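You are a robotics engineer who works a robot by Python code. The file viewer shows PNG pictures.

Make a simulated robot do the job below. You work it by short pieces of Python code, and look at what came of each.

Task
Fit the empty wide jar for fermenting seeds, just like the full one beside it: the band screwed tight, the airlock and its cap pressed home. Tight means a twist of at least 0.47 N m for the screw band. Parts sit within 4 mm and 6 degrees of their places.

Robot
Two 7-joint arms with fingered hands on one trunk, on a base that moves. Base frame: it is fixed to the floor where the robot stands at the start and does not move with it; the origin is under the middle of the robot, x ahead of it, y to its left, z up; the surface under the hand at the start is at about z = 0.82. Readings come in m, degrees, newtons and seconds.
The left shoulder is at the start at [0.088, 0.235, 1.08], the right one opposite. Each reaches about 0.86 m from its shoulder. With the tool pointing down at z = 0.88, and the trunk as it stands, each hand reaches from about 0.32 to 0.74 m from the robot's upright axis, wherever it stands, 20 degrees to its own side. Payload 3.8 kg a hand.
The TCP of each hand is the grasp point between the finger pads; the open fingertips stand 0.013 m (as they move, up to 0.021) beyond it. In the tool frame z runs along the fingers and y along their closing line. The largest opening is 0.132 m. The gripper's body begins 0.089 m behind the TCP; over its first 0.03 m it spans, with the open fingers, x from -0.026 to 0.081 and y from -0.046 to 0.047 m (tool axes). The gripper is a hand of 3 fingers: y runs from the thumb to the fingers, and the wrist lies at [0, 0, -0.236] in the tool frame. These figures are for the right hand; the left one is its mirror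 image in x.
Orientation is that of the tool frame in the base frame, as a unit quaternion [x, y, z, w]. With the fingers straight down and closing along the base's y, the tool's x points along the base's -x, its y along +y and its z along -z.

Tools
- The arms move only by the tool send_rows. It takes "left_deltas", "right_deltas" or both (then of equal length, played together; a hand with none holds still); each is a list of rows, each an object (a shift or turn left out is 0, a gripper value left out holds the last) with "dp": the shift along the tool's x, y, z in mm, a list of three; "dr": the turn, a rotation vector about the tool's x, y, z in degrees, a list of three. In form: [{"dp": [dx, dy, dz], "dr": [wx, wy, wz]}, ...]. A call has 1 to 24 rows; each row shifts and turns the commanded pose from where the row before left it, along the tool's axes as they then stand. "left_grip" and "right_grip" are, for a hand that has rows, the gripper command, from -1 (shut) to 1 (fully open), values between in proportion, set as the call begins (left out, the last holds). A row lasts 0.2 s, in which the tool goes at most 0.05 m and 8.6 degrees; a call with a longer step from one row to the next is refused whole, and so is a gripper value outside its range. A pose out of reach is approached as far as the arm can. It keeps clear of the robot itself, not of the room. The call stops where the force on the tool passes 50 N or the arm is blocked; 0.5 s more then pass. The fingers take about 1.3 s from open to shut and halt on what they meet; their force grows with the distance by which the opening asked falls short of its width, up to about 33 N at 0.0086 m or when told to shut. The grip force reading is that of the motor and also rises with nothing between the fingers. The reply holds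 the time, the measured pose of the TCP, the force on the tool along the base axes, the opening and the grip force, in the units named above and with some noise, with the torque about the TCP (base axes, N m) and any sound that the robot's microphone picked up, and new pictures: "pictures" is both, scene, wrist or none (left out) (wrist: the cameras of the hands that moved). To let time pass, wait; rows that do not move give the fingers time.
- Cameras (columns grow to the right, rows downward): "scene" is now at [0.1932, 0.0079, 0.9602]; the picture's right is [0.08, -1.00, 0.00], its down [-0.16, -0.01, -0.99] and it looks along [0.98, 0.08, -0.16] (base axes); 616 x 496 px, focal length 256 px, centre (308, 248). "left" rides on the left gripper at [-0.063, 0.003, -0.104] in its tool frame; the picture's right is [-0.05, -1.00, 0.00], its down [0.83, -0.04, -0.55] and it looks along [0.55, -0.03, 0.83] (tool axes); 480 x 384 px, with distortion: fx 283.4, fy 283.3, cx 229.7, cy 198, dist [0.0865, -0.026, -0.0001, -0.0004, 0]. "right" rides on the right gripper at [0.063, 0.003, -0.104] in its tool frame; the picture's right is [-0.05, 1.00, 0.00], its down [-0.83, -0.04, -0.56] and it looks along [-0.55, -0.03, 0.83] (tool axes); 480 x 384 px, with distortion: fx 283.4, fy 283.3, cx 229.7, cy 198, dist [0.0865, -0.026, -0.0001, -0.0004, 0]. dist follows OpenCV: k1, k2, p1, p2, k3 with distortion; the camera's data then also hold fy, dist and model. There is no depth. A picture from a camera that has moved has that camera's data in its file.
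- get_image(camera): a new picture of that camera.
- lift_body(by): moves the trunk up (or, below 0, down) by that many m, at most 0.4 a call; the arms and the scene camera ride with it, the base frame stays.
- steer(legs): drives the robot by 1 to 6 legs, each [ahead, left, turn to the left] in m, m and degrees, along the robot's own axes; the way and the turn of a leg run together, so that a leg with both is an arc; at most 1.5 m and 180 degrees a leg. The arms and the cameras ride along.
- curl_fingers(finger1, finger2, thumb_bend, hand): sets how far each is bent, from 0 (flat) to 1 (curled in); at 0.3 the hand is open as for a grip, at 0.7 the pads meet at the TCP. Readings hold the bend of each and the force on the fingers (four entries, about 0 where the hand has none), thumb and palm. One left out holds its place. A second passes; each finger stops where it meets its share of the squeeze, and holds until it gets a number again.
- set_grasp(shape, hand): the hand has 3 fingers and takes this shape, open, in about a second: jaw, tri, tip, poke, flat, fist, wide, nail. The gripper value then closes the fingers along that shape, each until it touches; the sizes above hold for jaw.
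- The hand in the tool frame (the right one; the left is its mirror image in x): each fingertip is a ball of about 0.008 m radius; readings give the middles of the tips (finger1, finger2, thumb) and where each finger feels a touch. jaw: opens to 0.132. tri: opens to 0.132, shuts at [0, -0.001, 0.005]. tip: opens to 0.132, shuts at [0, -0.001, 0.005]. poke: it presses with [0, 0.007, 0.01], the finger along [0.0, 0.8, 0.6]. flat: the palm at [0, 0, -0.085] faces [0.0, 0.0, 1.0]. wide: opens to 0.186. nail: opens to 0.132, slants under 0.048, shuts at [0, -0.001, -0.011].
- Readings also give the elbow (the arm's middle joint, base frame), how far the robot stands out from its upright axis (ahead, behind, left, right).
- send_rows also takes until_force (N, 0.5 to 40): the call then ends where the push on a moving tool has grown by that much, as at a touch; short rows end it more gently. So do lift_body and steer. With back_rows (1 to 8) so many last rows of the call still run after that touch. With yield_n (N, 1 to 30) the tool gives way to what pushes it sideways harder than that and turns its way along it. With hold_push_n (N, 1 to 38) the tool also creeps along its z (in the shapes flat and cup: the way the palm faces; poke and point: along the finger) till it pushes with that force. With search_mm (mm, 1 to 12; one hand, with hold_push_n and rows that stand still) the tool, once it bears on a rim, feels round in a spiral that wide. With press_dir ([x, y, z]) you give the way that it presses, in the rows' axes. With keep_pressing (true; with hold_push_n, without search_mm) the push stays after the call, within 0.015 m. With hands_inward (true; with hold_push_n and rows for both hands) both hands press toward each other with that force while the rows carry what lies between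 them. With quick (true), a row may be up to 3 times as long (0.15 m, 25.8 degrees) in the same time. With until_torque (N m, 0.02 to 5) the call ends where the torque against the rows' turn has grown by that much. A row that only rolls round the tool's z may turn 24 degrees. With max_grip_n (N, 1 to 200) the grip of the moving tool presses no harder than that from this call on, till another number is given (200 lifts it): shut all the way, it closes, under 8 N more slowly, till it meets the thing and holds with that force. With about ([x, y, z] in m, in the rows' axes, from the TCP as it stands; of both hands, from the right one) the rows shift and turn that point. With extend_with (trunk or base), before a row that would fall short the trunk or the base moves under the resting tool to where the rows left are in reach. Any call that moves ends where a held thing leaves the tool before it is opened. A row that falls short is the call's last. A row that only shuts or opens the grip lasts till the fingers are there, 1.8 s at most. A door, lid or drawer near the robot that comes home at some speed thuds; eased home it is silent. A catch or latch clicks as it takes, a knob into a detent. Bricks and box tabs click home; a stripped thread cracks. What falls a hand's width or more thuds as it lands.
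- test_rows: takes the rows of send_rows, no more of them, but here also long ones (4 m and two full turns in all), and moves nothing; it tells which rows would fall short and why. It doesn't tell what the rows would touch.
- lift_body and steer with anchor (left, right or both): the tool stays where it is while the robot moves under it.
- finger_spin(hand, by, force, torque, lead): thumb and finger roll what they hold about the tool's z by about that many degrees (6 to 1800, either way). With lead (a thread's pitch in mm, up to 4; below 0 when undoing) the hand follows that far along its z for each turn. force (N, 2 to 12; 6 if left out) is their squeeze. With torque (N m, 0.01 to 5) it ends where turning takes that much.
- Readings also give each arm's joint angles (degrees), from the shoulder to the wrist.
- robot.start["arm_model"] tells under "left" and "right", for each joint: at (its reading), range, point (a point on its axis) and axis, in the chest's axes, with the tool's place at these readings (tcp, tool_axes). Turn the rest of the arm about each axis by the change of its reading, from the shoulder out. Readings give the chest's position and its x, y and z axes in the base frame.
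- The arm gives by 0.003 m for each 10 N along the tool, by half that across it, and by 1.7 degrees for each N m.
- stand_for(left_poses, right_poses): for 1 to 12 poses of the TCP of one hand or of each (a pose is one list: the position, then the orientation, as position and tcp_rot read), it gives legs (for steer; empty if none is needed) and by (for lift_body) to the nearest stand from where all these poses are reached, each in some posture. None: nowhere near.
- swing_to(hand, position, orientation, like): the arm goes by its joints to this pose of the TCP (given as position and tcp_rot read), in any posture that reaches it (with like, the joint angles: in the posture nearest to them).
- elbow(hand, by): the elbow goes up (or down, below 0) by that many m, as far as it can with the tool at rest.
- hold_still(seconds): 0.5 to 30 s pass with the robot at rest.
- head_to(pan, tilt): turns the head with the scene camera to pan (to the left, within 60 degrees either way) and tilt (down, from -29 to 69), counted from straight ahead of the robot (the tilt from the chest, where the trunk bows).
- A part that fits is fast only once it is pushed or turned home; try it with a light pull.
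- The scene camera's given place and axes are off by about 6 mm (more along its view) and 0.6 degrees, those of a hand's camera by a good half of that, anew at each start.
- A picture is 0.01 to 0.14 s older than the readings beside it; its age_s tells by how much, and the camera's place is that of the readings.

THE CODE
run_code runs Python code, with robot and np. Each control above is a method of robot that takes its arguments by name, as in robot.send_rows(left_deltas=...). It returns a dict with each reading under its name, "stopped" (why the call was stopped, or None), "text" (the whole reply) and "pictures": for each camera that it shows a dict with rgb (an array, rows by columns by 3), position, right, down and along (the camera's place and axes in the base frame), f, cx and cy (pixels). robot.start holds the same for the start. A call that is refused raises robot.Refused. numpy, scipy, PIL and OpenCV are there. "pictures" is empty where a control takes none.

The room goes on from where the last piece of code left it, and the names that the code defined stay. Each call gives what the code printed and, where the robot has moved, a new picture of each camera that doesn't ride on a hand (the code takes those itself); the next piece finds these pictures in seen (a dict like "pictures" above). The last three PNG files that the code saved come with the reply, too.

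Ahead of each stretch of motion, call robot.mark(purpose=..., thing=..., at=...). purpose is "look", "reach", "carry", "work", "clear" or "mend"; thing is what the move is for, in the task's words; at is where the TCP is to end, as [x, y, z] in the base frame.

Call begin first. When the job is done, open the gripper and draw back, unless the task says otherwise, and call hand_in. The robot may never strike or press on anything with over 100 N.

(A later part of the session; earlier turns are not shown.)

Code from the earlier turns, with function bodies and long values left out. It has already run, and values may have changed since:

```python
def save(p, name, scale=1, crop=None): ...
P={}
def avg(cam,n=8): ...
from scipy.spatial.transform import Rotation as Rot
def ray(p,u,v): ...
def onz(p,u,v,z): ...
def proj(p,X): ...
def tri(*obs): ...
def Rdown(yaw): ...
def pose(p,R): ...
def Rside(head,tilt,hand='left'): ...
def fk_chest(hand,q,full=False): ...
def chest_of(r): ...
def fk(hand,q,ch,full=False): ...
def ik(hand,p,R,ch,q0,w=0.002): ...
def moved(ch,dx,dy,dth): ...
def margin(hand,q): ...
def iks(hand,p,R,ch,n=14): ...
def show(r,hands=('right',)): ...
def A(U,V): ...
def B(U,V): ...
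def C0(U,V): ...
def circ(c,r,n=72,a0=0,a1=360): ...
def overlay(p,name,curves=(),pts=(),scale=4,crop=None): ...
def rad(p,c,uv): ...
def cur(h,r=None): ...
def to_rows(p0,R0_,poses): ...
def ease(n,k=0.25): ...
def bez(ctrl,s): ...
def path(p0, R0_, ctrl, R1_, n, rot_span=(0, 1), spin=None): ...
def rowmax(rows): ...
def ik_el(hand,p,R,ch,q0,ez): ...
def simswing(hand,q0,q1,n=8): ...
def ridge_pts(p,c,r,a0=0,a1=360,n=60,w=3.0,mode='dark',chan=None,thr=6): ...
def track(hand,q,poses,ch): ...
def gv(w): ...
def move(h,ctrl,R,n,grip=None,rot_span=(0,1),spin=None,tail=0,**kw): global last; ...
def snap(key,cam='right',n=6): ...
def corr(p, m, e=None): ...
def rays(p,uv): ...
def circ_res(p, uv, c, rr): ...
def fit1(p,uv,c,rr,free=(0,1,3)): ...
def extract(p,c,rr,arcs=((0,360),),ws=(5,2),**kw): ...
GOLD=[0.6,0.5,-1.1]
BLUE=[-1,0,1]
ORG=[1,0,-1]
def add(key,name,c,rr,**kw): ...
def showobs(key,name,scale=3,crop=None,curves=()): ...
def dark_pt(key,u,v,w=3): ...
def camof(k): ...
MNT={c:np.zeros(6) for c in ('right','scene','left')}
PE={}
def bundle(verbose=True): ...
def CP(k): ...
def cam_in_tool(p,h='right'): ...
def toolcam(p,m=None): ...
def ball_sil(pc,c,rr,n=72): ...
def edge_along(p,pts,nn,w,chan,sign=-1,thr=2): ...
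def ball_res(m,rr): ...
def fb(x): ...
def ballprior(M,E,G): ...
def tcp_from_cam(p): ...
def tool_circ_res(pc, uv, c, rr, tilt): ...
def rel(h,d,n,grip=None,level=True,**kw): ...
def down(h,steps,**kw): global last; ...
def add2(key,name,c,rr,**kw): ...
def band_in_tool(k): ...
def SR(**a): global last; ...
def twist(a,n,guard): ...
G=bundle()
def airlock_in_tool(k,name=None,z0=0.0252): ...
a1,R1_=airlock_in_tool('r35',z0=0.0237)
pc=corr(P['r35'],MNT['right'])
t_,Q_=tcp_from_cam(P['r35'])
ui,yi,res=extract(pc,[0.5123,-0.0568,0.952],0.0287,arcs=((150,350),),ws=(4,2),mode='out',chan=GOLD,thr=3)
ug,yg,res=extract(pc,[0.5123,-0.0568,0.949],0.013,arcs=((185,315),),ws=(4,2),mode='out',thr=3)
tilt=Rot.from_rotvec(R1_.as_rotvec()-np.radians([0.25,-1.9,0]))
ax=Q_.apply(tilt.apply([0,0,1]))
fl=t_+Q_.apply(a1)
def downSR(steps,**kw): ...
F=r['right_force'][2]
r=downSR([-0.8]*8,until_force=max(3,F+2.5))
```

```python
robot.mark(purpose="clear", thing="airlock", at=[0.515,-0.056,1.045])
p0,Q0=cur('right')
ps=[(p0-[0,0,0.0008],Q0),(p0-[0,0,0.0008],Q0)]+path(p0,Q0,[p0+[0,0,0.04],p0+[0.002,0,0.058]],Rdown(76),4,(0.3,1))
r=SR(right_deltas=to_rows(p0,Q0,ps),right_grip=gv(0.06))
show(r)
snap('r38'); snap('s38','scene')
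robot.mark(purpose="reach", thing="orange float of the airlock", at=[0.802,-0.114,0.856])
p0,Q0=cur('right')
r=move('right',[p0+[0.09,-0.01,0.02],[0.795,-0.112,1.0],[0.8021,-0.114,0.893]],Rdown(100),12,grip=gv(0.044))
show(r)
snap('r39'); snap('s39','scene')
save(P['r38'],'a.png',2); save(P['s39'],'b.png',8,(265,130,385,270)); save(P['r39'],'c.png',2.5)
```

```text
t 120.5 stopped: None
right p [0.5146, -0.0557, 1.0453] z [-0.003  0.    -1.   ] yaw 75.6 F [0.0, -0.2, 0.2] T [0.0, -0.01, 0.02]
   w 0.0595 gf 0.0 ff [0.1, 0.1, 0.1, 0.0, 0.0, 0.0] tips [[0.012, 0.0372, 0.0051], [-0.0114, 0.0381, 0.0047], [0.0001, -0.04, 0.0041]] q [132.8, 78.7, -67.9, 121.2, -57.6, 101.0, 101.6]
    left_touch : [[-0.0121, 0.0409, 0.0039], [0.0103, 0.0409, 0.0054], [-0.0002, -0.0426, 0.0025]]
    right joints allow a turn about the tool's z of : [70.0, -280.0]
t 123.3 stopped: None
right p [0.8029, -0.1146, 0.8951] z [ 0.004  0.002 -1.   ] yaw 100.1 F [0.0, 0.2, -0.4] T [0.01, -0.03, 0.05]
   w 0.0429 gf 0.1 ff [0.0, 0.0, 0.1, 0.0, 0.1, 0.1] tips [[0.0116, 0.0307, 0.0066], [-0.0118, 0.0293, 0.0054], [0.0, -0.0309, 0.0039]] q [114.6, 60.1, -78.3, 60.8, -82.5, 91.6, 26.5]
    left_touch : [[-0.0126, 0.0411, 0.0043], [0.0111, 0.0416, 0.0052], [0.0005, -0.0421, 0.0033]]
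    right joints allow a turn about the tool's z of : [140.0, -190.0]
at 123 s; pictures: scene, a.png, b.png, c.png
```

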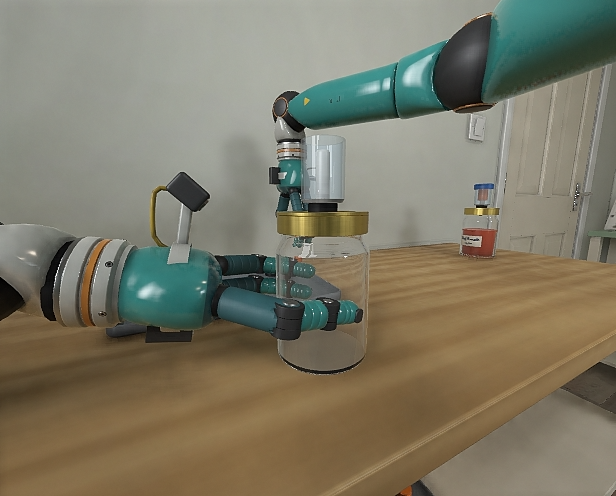

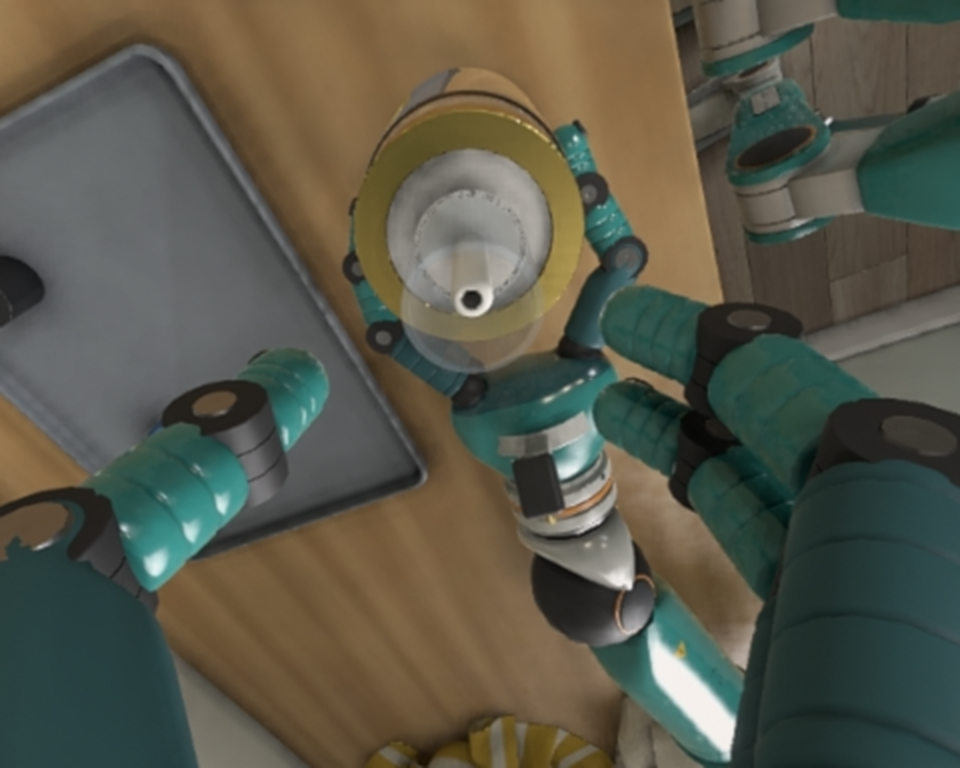

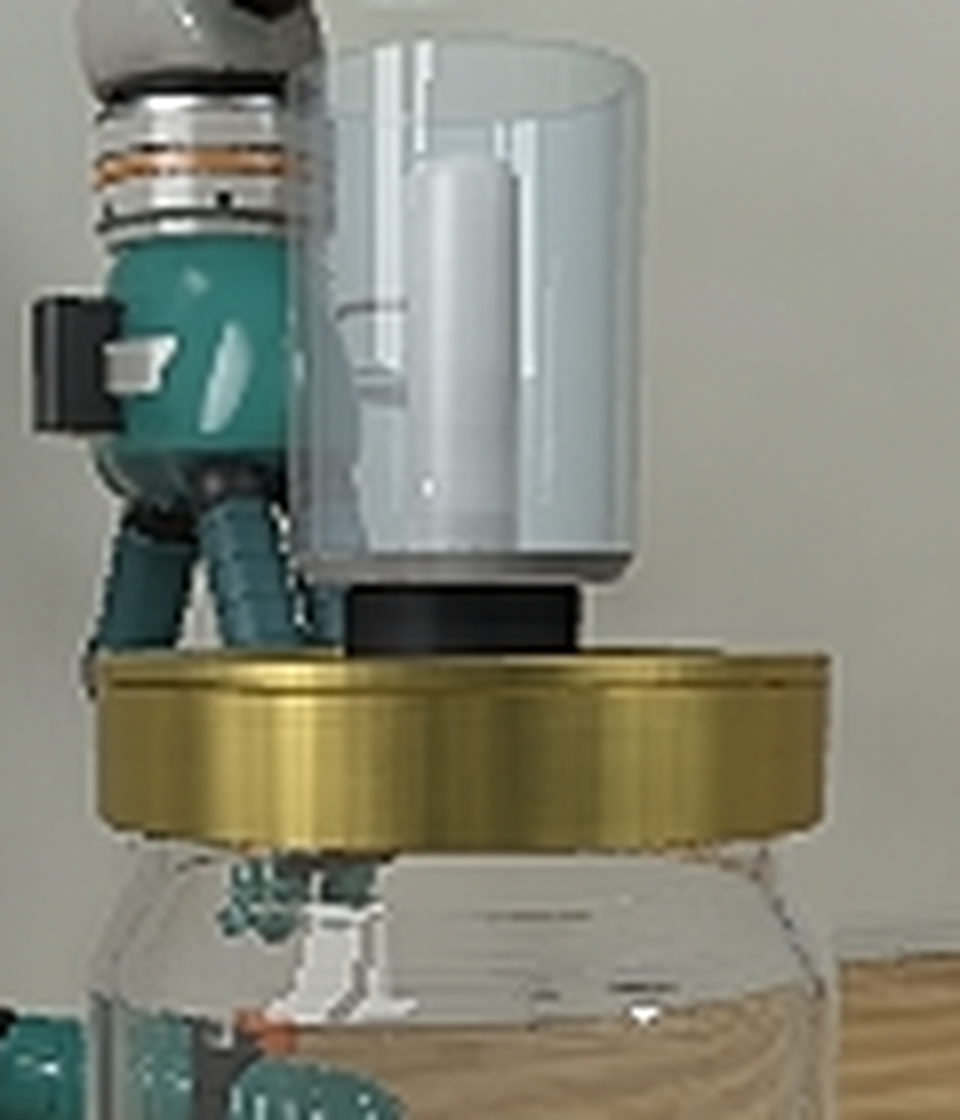

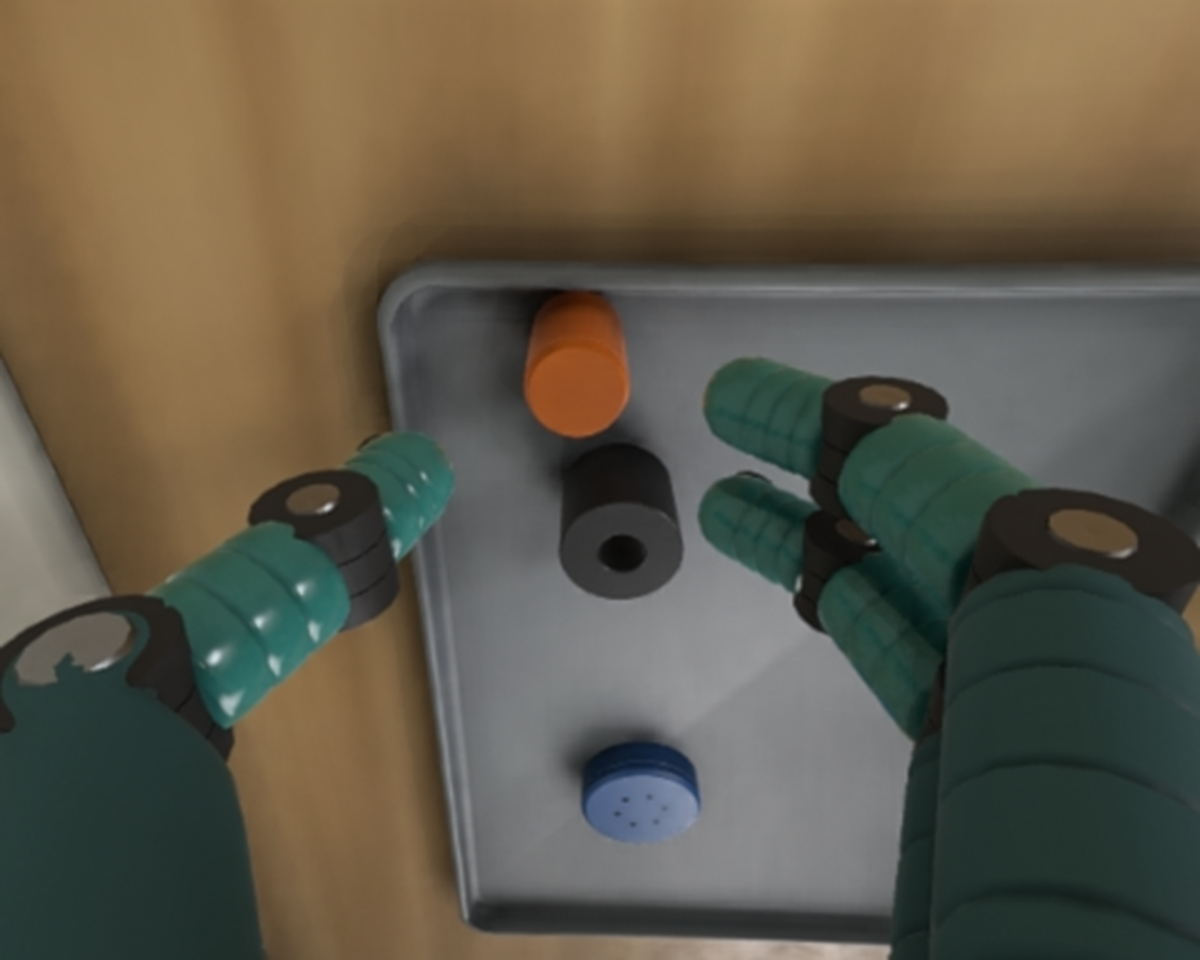

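```python
add2('r39','float',G['float'][:3],0.0112,mode='in',chan=ORG,arcs=((15,185),),ws=(5,2),thr=3)
add2('r39','blue',G['blue'][:3],0.0221,mode='in',chan=BLUE,arcs=((10,170),),ws=(4,2),thr=2)
add2('r34','float',G['float'][:3],0.0112,mode='in',chan=ORG,arcs=((-90,90),),ws=(5,2),thr=3)
add2('r32','float',G['float'][:3],0.0112,mode='in',chan=ORG,arcs=((-80,90),),ws=(5,2),thr=3)
G=bundle()
pc=CP('r39'); t_,Q_=tcp_from_cam(P['r39']); f_=G['float']
overlay(pc,'a.png',curves=[circ(f_[:3],f_[3]),circ([*f_[:2],0.826],f_[3]),circ(G['blue'][:3],G['blue'][3]),circ([*G['blue'][:2],0.826],G['blue'][3])],scale=5,crop=(190,100,300,345))
print(t_,PE['r39'],'float in tool',Q_.inv().apply(f_[:3]-t_-PE['r39'][:3]/1000))
```

```text
r39 float [ 0.8043 -0.1129  0.8568  0.011 ] 28 0.14
r39 blue [0.7571 0.0658 0.8361 0.0219] 26 0.08
r34 float [ 0.8032 -0.1144  0.8568  0.0114] 30 0.1
r32 float [ 0.802  -0.1147  0.8568  0.0112] 28 0.21
cost 51.6
right [-0.09 -2.45 -0.83  0.36 -0.33 -0.11] +- [0.42 0.75 0.97 0.1  0.11 0.15]
bandi [0.664  0.0652 0.8419 0.0287] +- [0.5 0.4 1.3 0.1]
bando [0.6639 0.0652 0.8419 0.0401] +- [0.5 0.4 1.3 0.2]
blue [0.7557 0.0635 0.8361 0.022 ] +- [0.6 0.5 1.4 0.2]
disc [ 0.7019 -0.0311  0.8318  0.0362] +- [0.5 0.4 1.3 0.1]
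disc2 [ 0.512  -0.0536  0.9484  0.0362] +- [0.5 0.6 1.3 0.2]
float [ 0.803  -0.1138  0.856   0.0113] +- [0.6 0.5 1.4 0.1]
grom [ 0.702  -0.0311  0.8419  0.0129] +- [0.5 0.4 1.4 0.2]
tube [ 0.7858 -0.0684  0.8972  0.    ] +- [ 0.5  0.5  1.3 50. ]
{'r5': [0.15, -0.07, 0.09, 0.0, -0.06, -0.08], 'r6': [0.07, -0.76, 0.39, -0.12, -0.07, -0.01], 'r7': [-0.01, 0.48, 0.97, -0.02, -0.02, -0.05], 'r8': [1.65, 0.0, -0.43, -0.02, -0.03, -0.01]}
[ 0.8037 -0.1138  0.8949] [-0.8832 -0.6933 -0.1176 -0.1181  0.0841  0.0214] float in tool [-0.0005 -0.0001  0.0388]
at 123 s; pictures: a.png
```

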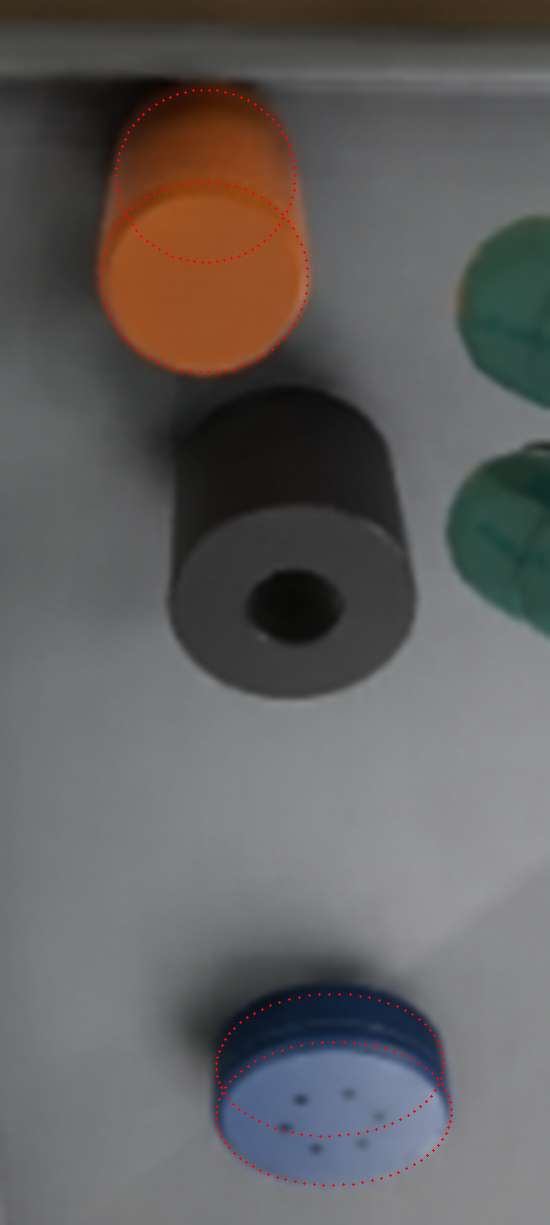

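```python
p0,Q0=cur('right')
d=Q_.apply([-0.0005,-0.0018,0.0385])
r=move('right',[p0+d*[1,1,0.5],p0+d],Rdown(100),4,grip=gv(0.036))
show(r)
snap('r40',n=4)
def float_in_tool(k,z0=0.0,name=None):
    pt=toolcam(P[k])
    uv,y,res=extract(pt,[0,0.0018,z0],0.0113,arcs=((140,235),(-100,-80)),ws=(7,2),mode='in',chan=ORG,thr=3)
    y=fit1(pt,uv,y[:3],0.0113,free=(0,1))[0]; print(k,'float top in tool',y,len(uv))
    if name: overlay(pt,name,curves=[circ(y[:3],0.0113),circ(y[:3]+[0,0,0.031],0.0113)],pts=[uv],scale=7,crop=(160,110,310,240))
    return y[:3]
fT=float_in_tool('r40',name='a.png')
if abs(fT[0])<0.0025 and abs(fT[1]-0.0018)<0.002:
    r=SR(right_deltas=[{}],right_grip=-1,max_grip_n=8)
    show(r)
    snap('r41'); fT=float_in_tool('r41',name='b.png')
```

```text
t 124.6 stopped: None
right p [0.8038, -0.1142, 0.8571] z [-0.002  0.007 -1.   ] yaw 100.1 F [-0.9, 0.0, -0.2] T [-0.01, 0.04, 0.04]
   w 0.0363 gf 0.1 ff [0.0, 0.1, 0.1, 0.0, 0.0, 0.1] tips [[0.0118, 0.0258, 0.0047], [-0.0113, 0.0253, 0.0054], [-0.0002, -0.0269, 0.0042]] q [111.1, 58.6, -78.6, 59.7, -83.1, 88.2, 25.8]
    left_touch : [[-0.0125, 0.041, 0.0054], [0.0104, 0.0412, 0.0051], [0.0001, -0.0413, 0.0033]]
    right joints allow a turn about the tool's z of : [140.0, -190.0]
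r40 float top in tool [-0.0014  0.0025  0.      0.0113] 21
t 125.9 stopped: None
right p [0.8041, -0.1145, 0.857] z [-0.002  0.004 -1.   ] yaw 100.1 F [0.1, -0.3, 0.0] T [-0.04, 0.0, 0.0]
   w 0.0162 gf 5.5 ff [1.8, 2.4, 0.0, 0.1, 4.2, 0.0] tips [[0.0123, 0.0172, 0.0048], [-0.0122, 0.0161, 0.0046], [-0.0006, -0.0159, 0.0038]] q [111.1, 58.6, -78.6, 59.6, -83.2, 88.2, 25.8]
    left_mean force : [-0.13, 0.07, -0.12]
    left_touch : [[-0.0119, 0.041, 0.0048], [0.0108, 0.0411, 0.0036], [0.0001, -0.0427, 0.0027]]
    right_mean force : [0.26, -0.06, 0.38]
    right_touch : [[0.0071, 0.013, 0.0054], [-0.0063, 0.0108, 0.0046], [0.0002, -0.0092, 0.0036]]
    right joints allow a turn about the tool's z of : [140.0, -190.0]
r41 float top in tool [-0.0013  0.003   0.      0.0113] 21
at 126 s; pictures: scene, a.png, b.png
```

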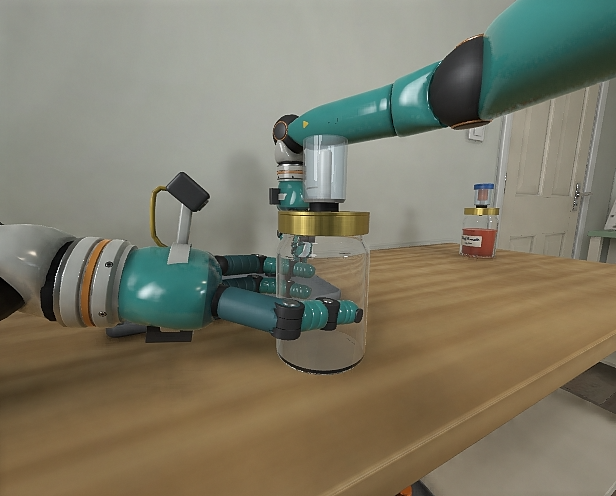

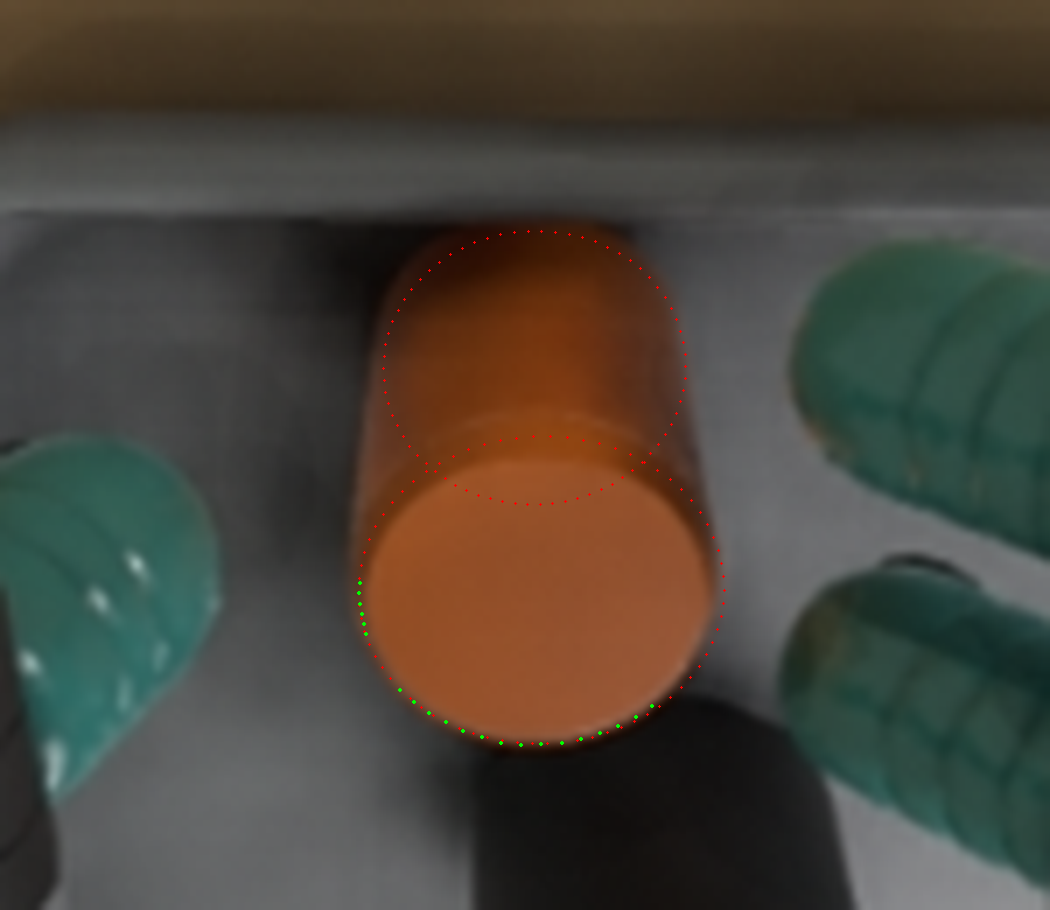

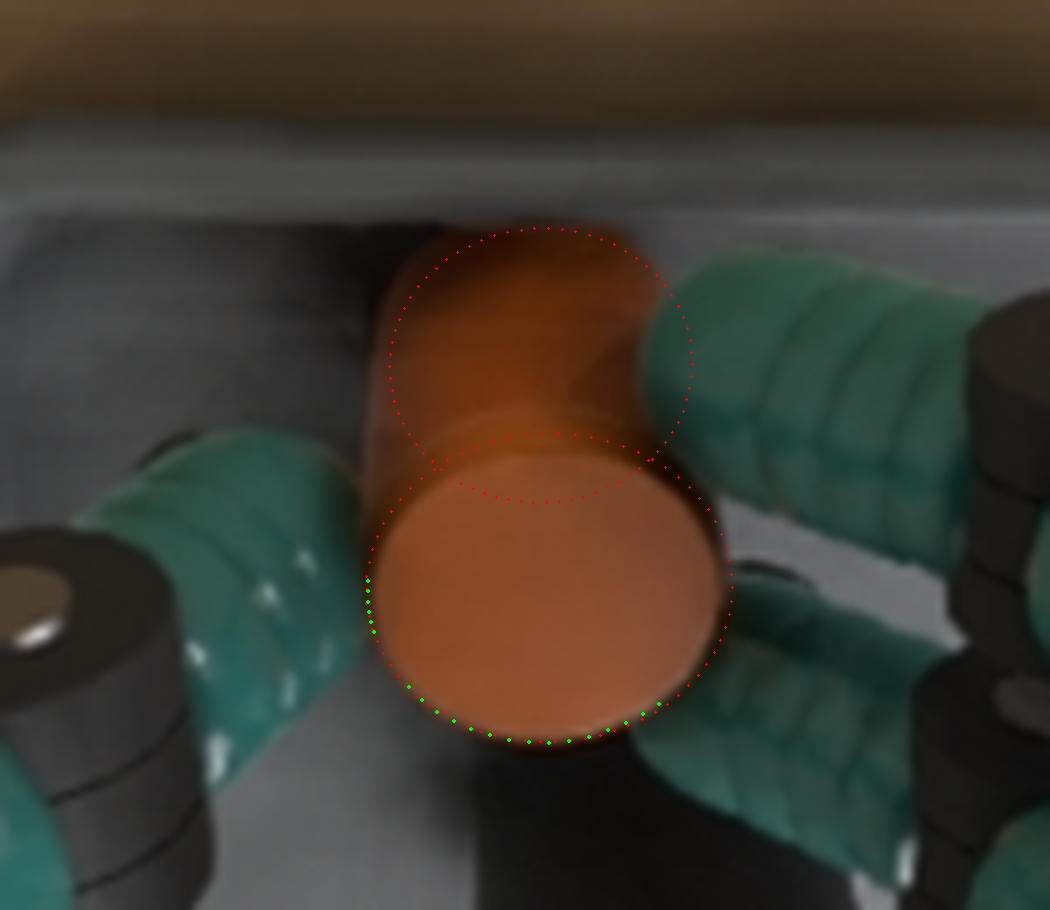

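```python
pc=corr(P['r38'],MNT['right'])
ui,yi,res=extract(pc,[0.5123,-0.0562,0.952],0.0287,arcs=((165,345),),ws=(4,2),mode='out',chan=GOLD,thr=3); print('band',yi)
for z in (1.002,1.004): print('tube',onz(pc,473/2,298/2,z))
AC=np.array([0.5123,-0.0562])
Qf=Rdown(70); fC=np.array([-0.0005,0.0025,0])
pF=np.r_[AC,1.056]-Qf.apply(fC)
robot.mark(purpose="carry", thing="orange float of the airlock", at=[float(pF[0]),float(pF[1]),1.028])
p0,Q0=cur('right')
r=move('right',[p0+[0,0,0.09],p0+[0,0.0,0.22],[0.62,-0.07,1.11],pF+[0,0,0.03],pF],Qf,16,rot_span=(0.15,1))
show(r)
snap('r42'); snap('s42','scene')
save(P['s42'],'a.png',8,(270,70,380,210)); fT=float_in_tool('r42'); save(P['r42'],'b.png',6,(160,80,310,240))
```

```text
band [ 0.5121 -0.0568  0.952   0.029 ]
tube [ 0.5114 -0.0569  1.002 ]
tube [ 0.5112 -0.0577  1.004 ]
t 129.5 stopped: None
right p [0.5156, -0.055, 1.052] z [-0.002 -0.001 -1.   ] yaw 70.0 F [0.1, 0.5, 0.3] T [0.01, -0.02, 0.01]
   w 0.0158 gf 7.8 ff [3.3, 4.0, 0.0, 0.0, 6.9, 0.0] tips [[0.012, 0.0159, 0.0047], [-0.0125, 0.0152, 0.0045], [0.0003, -0.0149, 0.0039]] q [137.7, 78.9, -72.9, 120.2, -56.5, 99.8, 105.9]
    left_touch : [[-0.0124, 0.0407, 0.0048], [0.0108, 0.041, 0.0044], [0.0004, -0.0417, 0.0029]]
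    right_touch : [[0.0071, 0.0122, 0.0053], [-0.0085, 0.0105, 0.0054], [0.0, -0.0078, 0.0041]]
    right joints allow a turn about the tool's z of : [70.0, -280.0]
r42 float top in tool [-0.0017  0.0035  0.      0.0113] 21
at 130 s; pictures: scene, a.png, b.png
```

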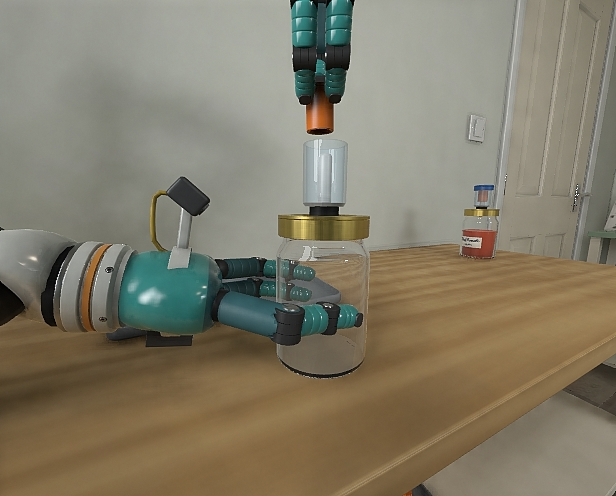

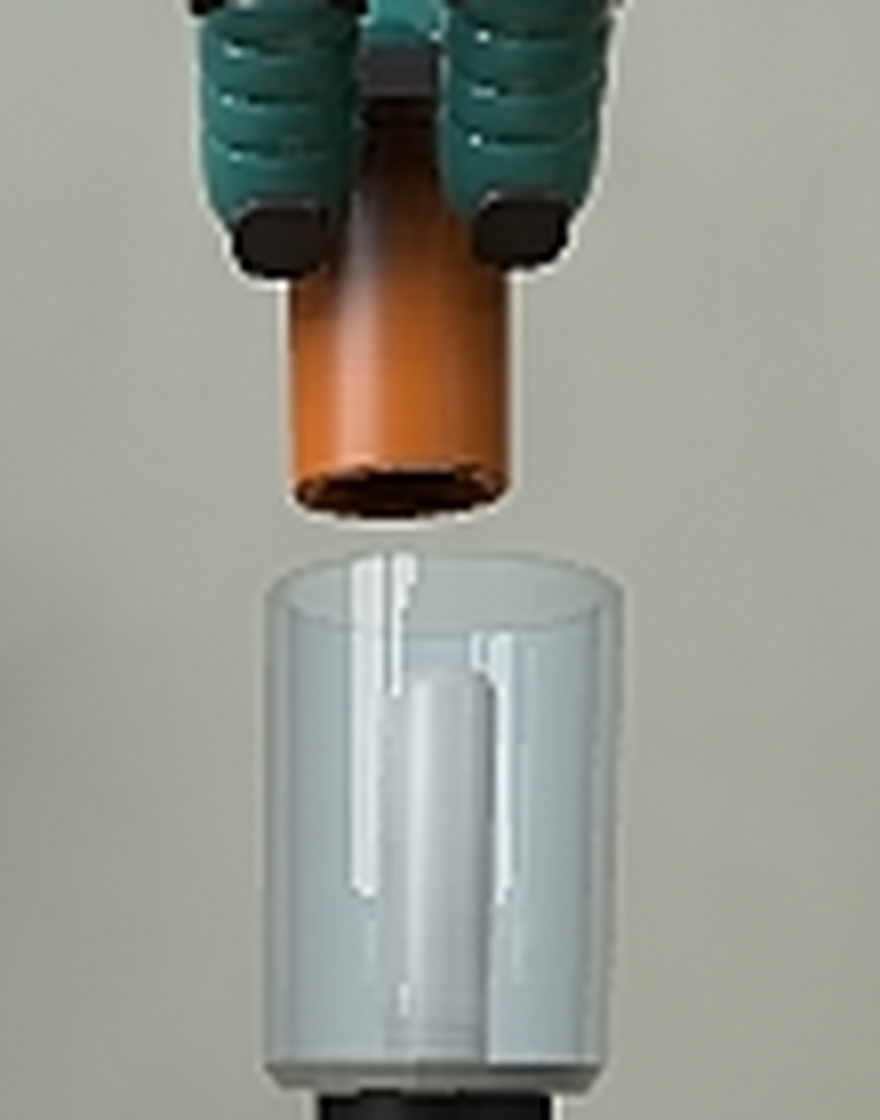

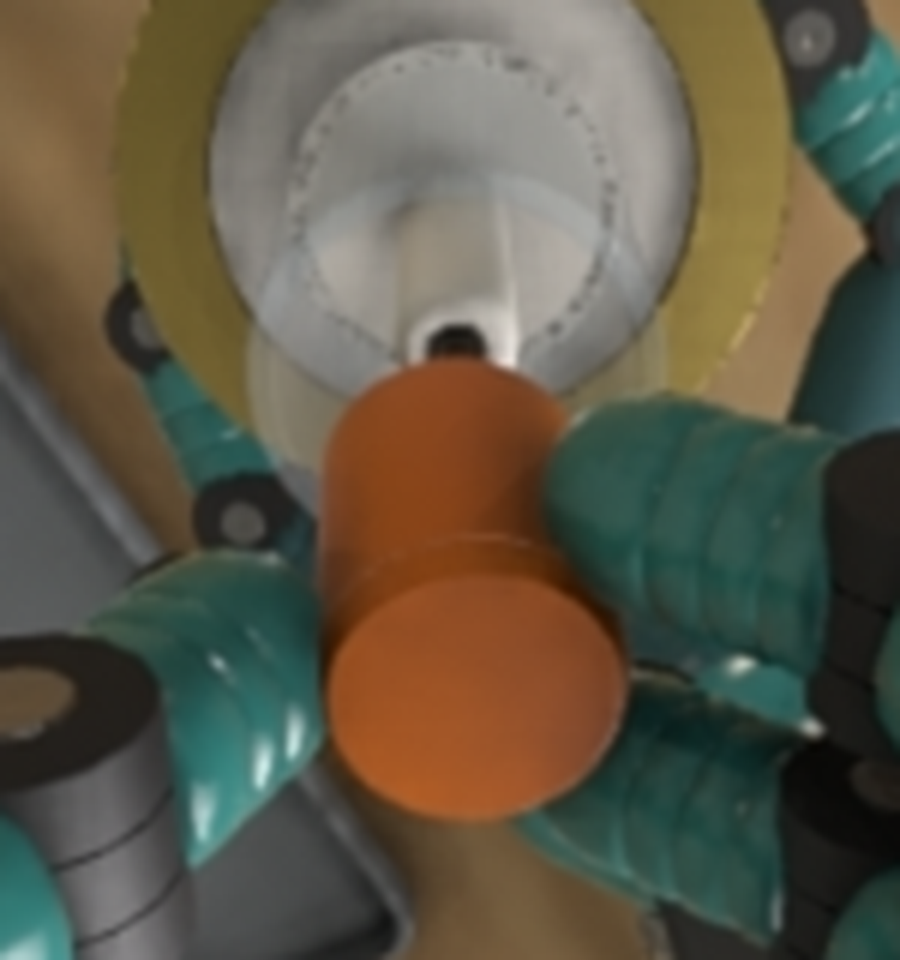

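```python
pt=toolcam(P['r42']); t_,Q_=tcp_from_cam(P['r42']); pc=corr(P['r42'],MNT['right'])
ub,yb,res=extract(pt,[0,0.001,0.031],0.0117,arcs=((-75,50),),ws=(6,2),mode='in',chan=ORG,thr=3)
print('bottom',yb,fit1(pt,ub,yb[:3],0.0117,free=(0,1))[0])
ut,yt,res=extract(pt,[-0.001,0.003,0.0],0.0110,arcs=((140,260),),ws=(4,2),mode='in',chan=ORG,thr=3); print('top',yt)
ui,yi,res=extract(pc,[0.5123,-0.0568,0.952],0.0287,arcs=((150,350),),ws=(4,2),mode='out',chan=GOLD,thr=3); print('band',yi)
tube=onz(pc,160+457/6,80+343/6,1.0035); print('tube',tube,'in tool',Q_.inv().apply(tube-t_),'tcp',t_,Q_.apply([0,0,1]))
bot=t_+Q_.apply(yb[:3]); print('float bottom',bot)
ps_=P['s42']; print(proj(ps_,bot),(270+402/8,70+492/8),proj(ps_,tube),(270+452/8,70+677/8))
overlay(pt,'b.png',pts=[ub,ut],scale=6,crop=(160,80,310,240))
```

```text
bottom [0.0001 0.0023 0.031  0.0115] [-0.0002  0.0023  0.031   0.0117]
top [-0.0022  0.003   0.      0.0107]
band [ 0.5127 -0.0576  0.952   0.0292]
tube [ 0.5122 -0.0592  1.0035] in tool [0.0056 0.003  0.0499] tcp [ 0.517  -0.055   1.0534] [-0.0019  0.0006 -1.    ]
float bottom [ 0.5148 -0.0543  1.0224]
[[318.2412 129.3351]] (320.25, 131.5) [[324.4328 152.0925]] (326.5, 154.625)
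at 130 s; pictures: b.png
```

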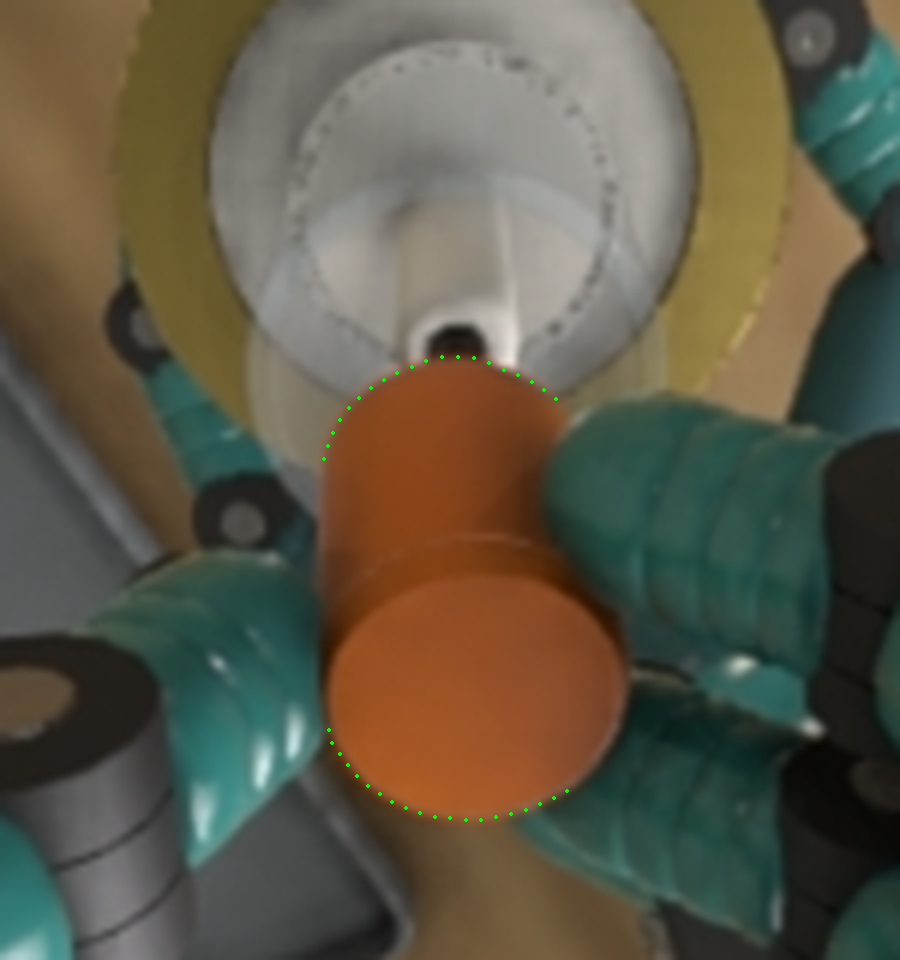

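```python
p0,Q0=cur('right'); dd=np.array([-0.0026,-0.0047,0])
r=move('right',[p0+dd+[0,0,-0.001],p0+dd+[0,0,-0.011]],Q0,3)
show(r)
snap('s43','scene',4); snap('r43',n=4)
save(P['s43'],'a.png',8,(270,70,380,210)); save(P['r43'],'b.png',6,(160,80,310,240))
```

```text
t 130.4 stopped: None
right p [0.5132, -0.0591, 1.0426] z [-0.001  0.002 -1.   ] yaw 70.0 F [0.2, -0.2, -0.5] T [0.0, -0.01, 0.01]
   w 0.0158 gf 8.3 ff [3.4, 4.0, 0.1, 0.0, 6.8, 0.0] tips [[0.012, 0.0159, 0.0047], [-0.0125, 0.0152, 0.0045], [0.0003, -0.0149, 0.0039]] q [136.5, 80.2, -72.9, 122.3, -57.2, 98.7, 106.0]
    left_touch : [[-0.0119, 0.0416, 0.0053], [0.0104, 0.0412, 0.0038], [0.0005, -0.042, 0.0024]]
    right_touch : [[0.0067, 0.0119, 0.0044], [-0.0083, 0.0113, 0.0048], [0.0004, -0.0082, 0.0048]]
    right joints allow a turn about the tool's z of : [70.0, -280.0]
at 130 s; pictures: scene, a.png, b.png
```

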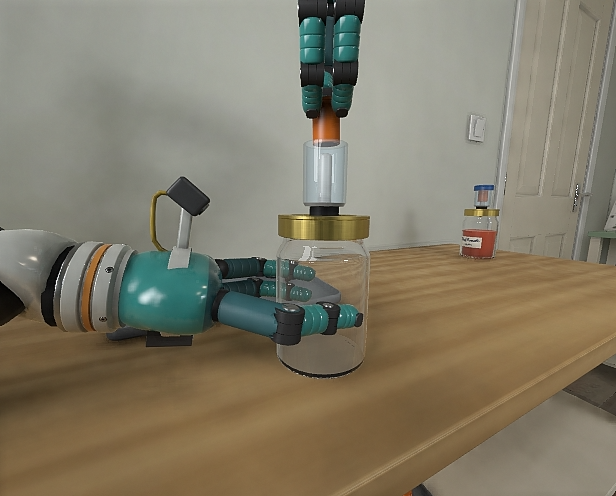

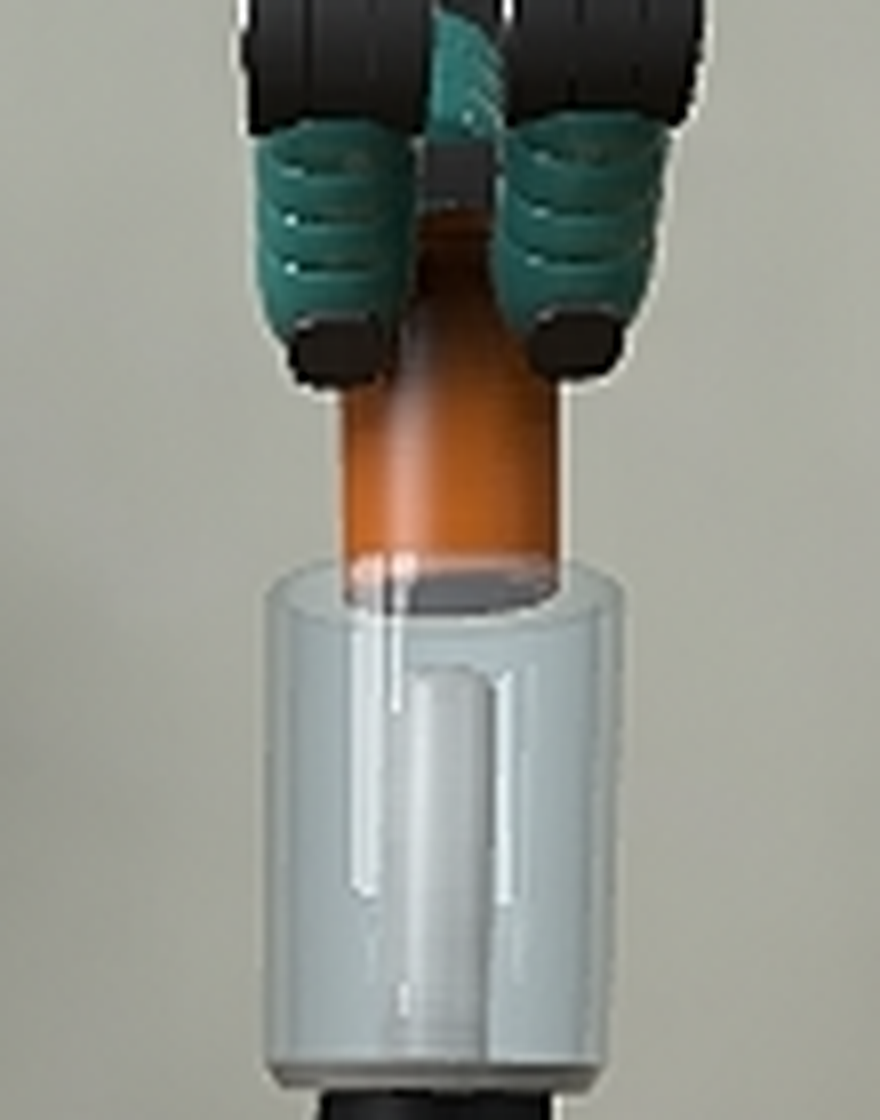

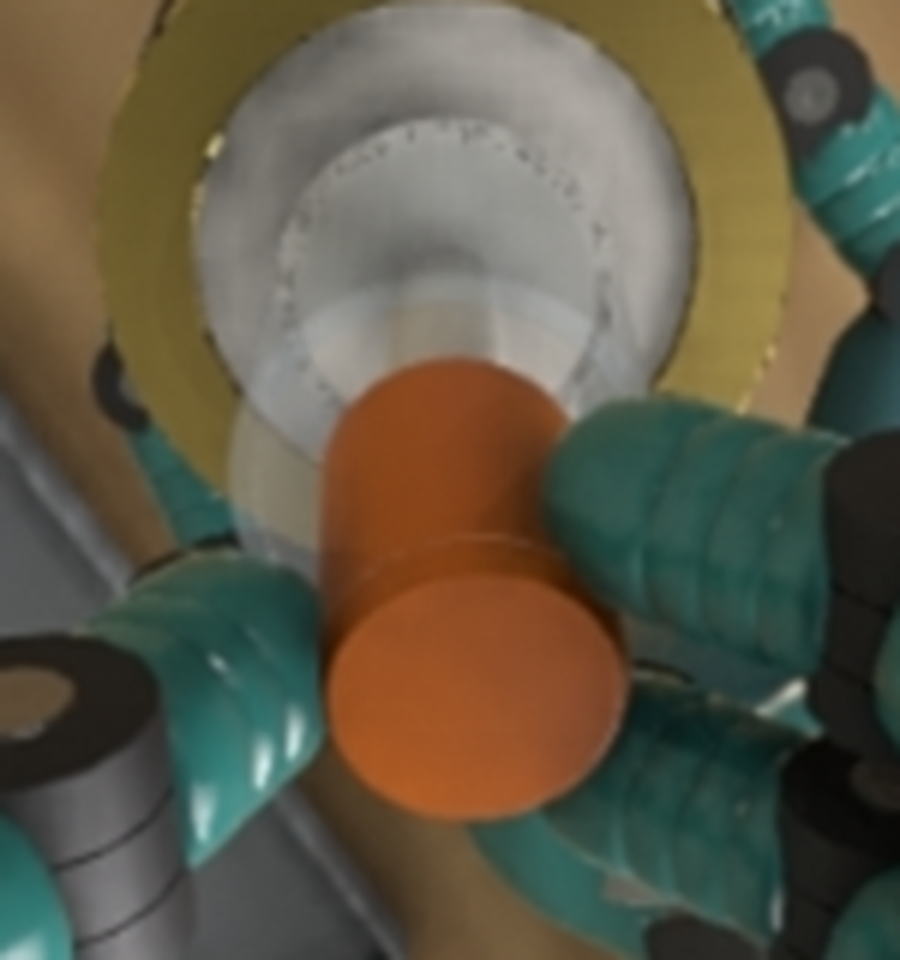

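```python
r=downSR([4,4,3,3,2,1.5,1,1],until_force=2.0)
show(r)
snap('s44','scene',4); save(P['s44'],'a.png',8,(270,90,380,230))
```

```text
>> stopped in row 8 (right hand): the force on the tool changed by as much as was asked; the commanded pose now lies on the row's line, as far along as the tool got
t 132.9 stopped: stopped in row 8 (right hand): the force on the tool changed by as much as was asked; the commanded pose now lies on the row's line, as far along as the tool got
right p [0.5126, -0.0591, 1.0259] z [-0.001  0.002 -1.   ] yaw 70.0 F [-0.3, -0.5, 0.9] T [0.0, -0.01, -0.02]
   w 0.0151 gf 7.7 ff [3.0, 4.4, 0.1, 0.0, 7.5, 0.0] tips [[0.012, 0.0159, 0.0047], [-0.0125, 0.0152, 0.0045], [0.0003, -0.0149, 0.0039]] q [135.3, 80.6, -74.7, 124.5, -58.9, 96.0, 106.2]
    left_touch : [[-0.012, 0.0409, 0.005], [0.011, 0.0413, 0.0036], [0.0001, -0.042, 0.003]]
    right_touch : [[0.0066, 0.0116, 0.0039], [-0.0081, 0.0109, 0.0056], [0.0, -0.0091, 0.0046]]
    right joints allow a turn about the tool's z of : [70.0, -280.0]
    stopped in row 8 (right hand) : the force on the tool changed by as much as was asked; the commanded pose now lies on the row's line, as far along as the tool got
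at 133 s; pictures: scene, a.png
```

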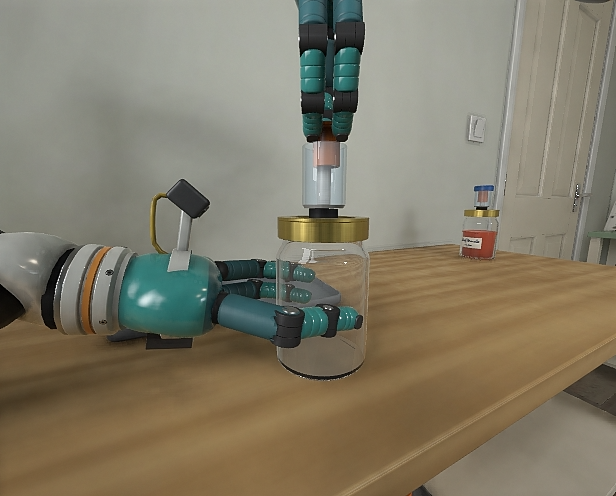

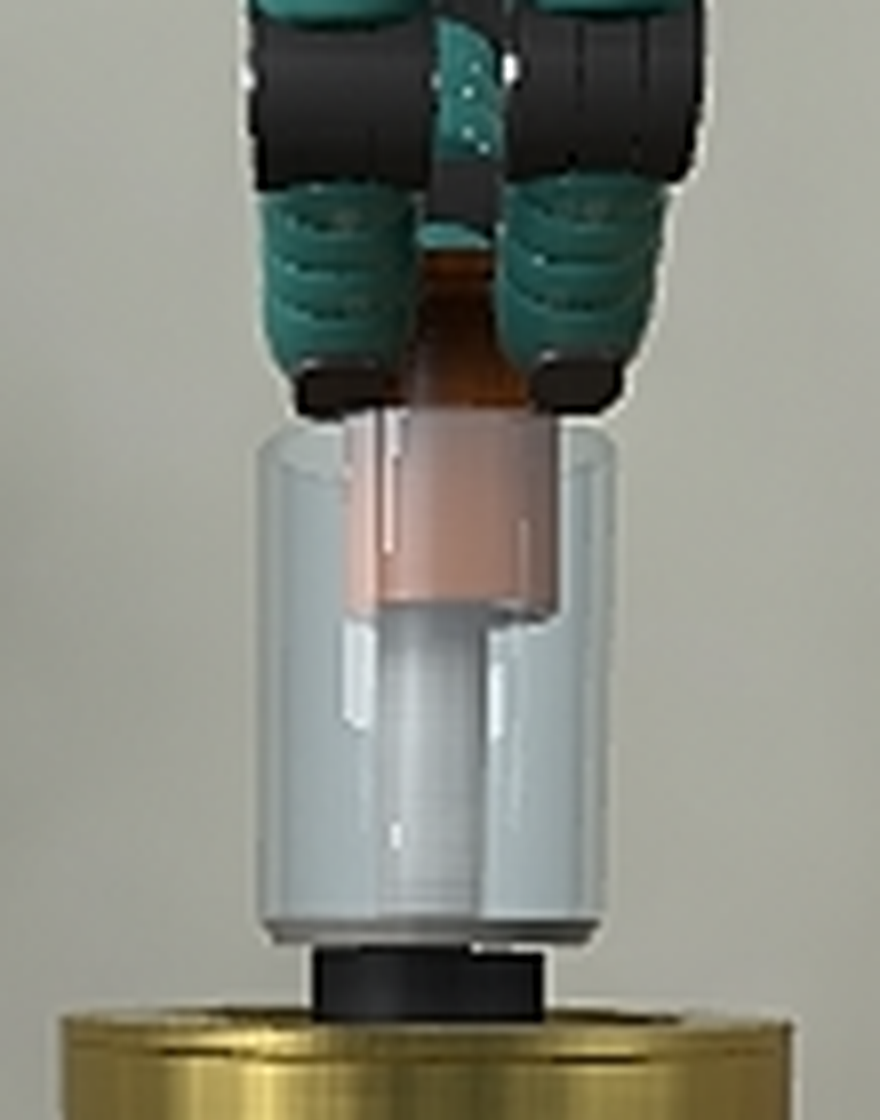

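```python
robot.mark(purpose="clear", thing="orange float of the airlock", at=[0.516,-0.058,1.052])
p0,Q0=cur('right')
ps=[(p0+[0,0,0.0008],Q0),(p0+[0,0,0.001],Q0),(p0+[0,0,0.002],Q0)]+path(p0+[0,0,0.002],Q0,[p0+[0,0,0.018],p0+[0.003,0.001,0.026]],Q0,3)
r=SR(right_deltas=to_rows(p0,Q0,ps),right_grip=gv(0.066))
show(r)
snap('s45','scene'); snap('r45'); save(P['s45'],'a.png',8,(270,110,380,250)); save(P['r45'],'b.png',5,(150,60,320,240))
```

```text
t 135.6 stopped: None
right p [0.5154, -0.0583, 1.0513] z [-0.001  0.002 -1.   ] yaw 70.0 F [-0.4, 0.3, 0.2] T [0.01, -0.01, 0.02]
   w 0.0654 gf 0.0 ff [0.0, 0.0, 0.0, 0.0, 0.0, 0.1] tips [[0.0119, 0.0408, 0.0049], [-0.0116, 0.0403, 0.0057], [-0.0001, -0.0416, 0.004]] q [137.4, 79.7, -73.3, 120.9, -56.6, 99.4, 105.4]
    left_touch : [[-0.012, 0.0408, 0.0052], [0.0114, 0.0406, 0.0047], [-0.0007, -0.0414, 0.004]]
    right joints allow a turn about the tool's z of : [70.0, -280.0]
at 136 s; pictures: scene, a.png, b.png
```

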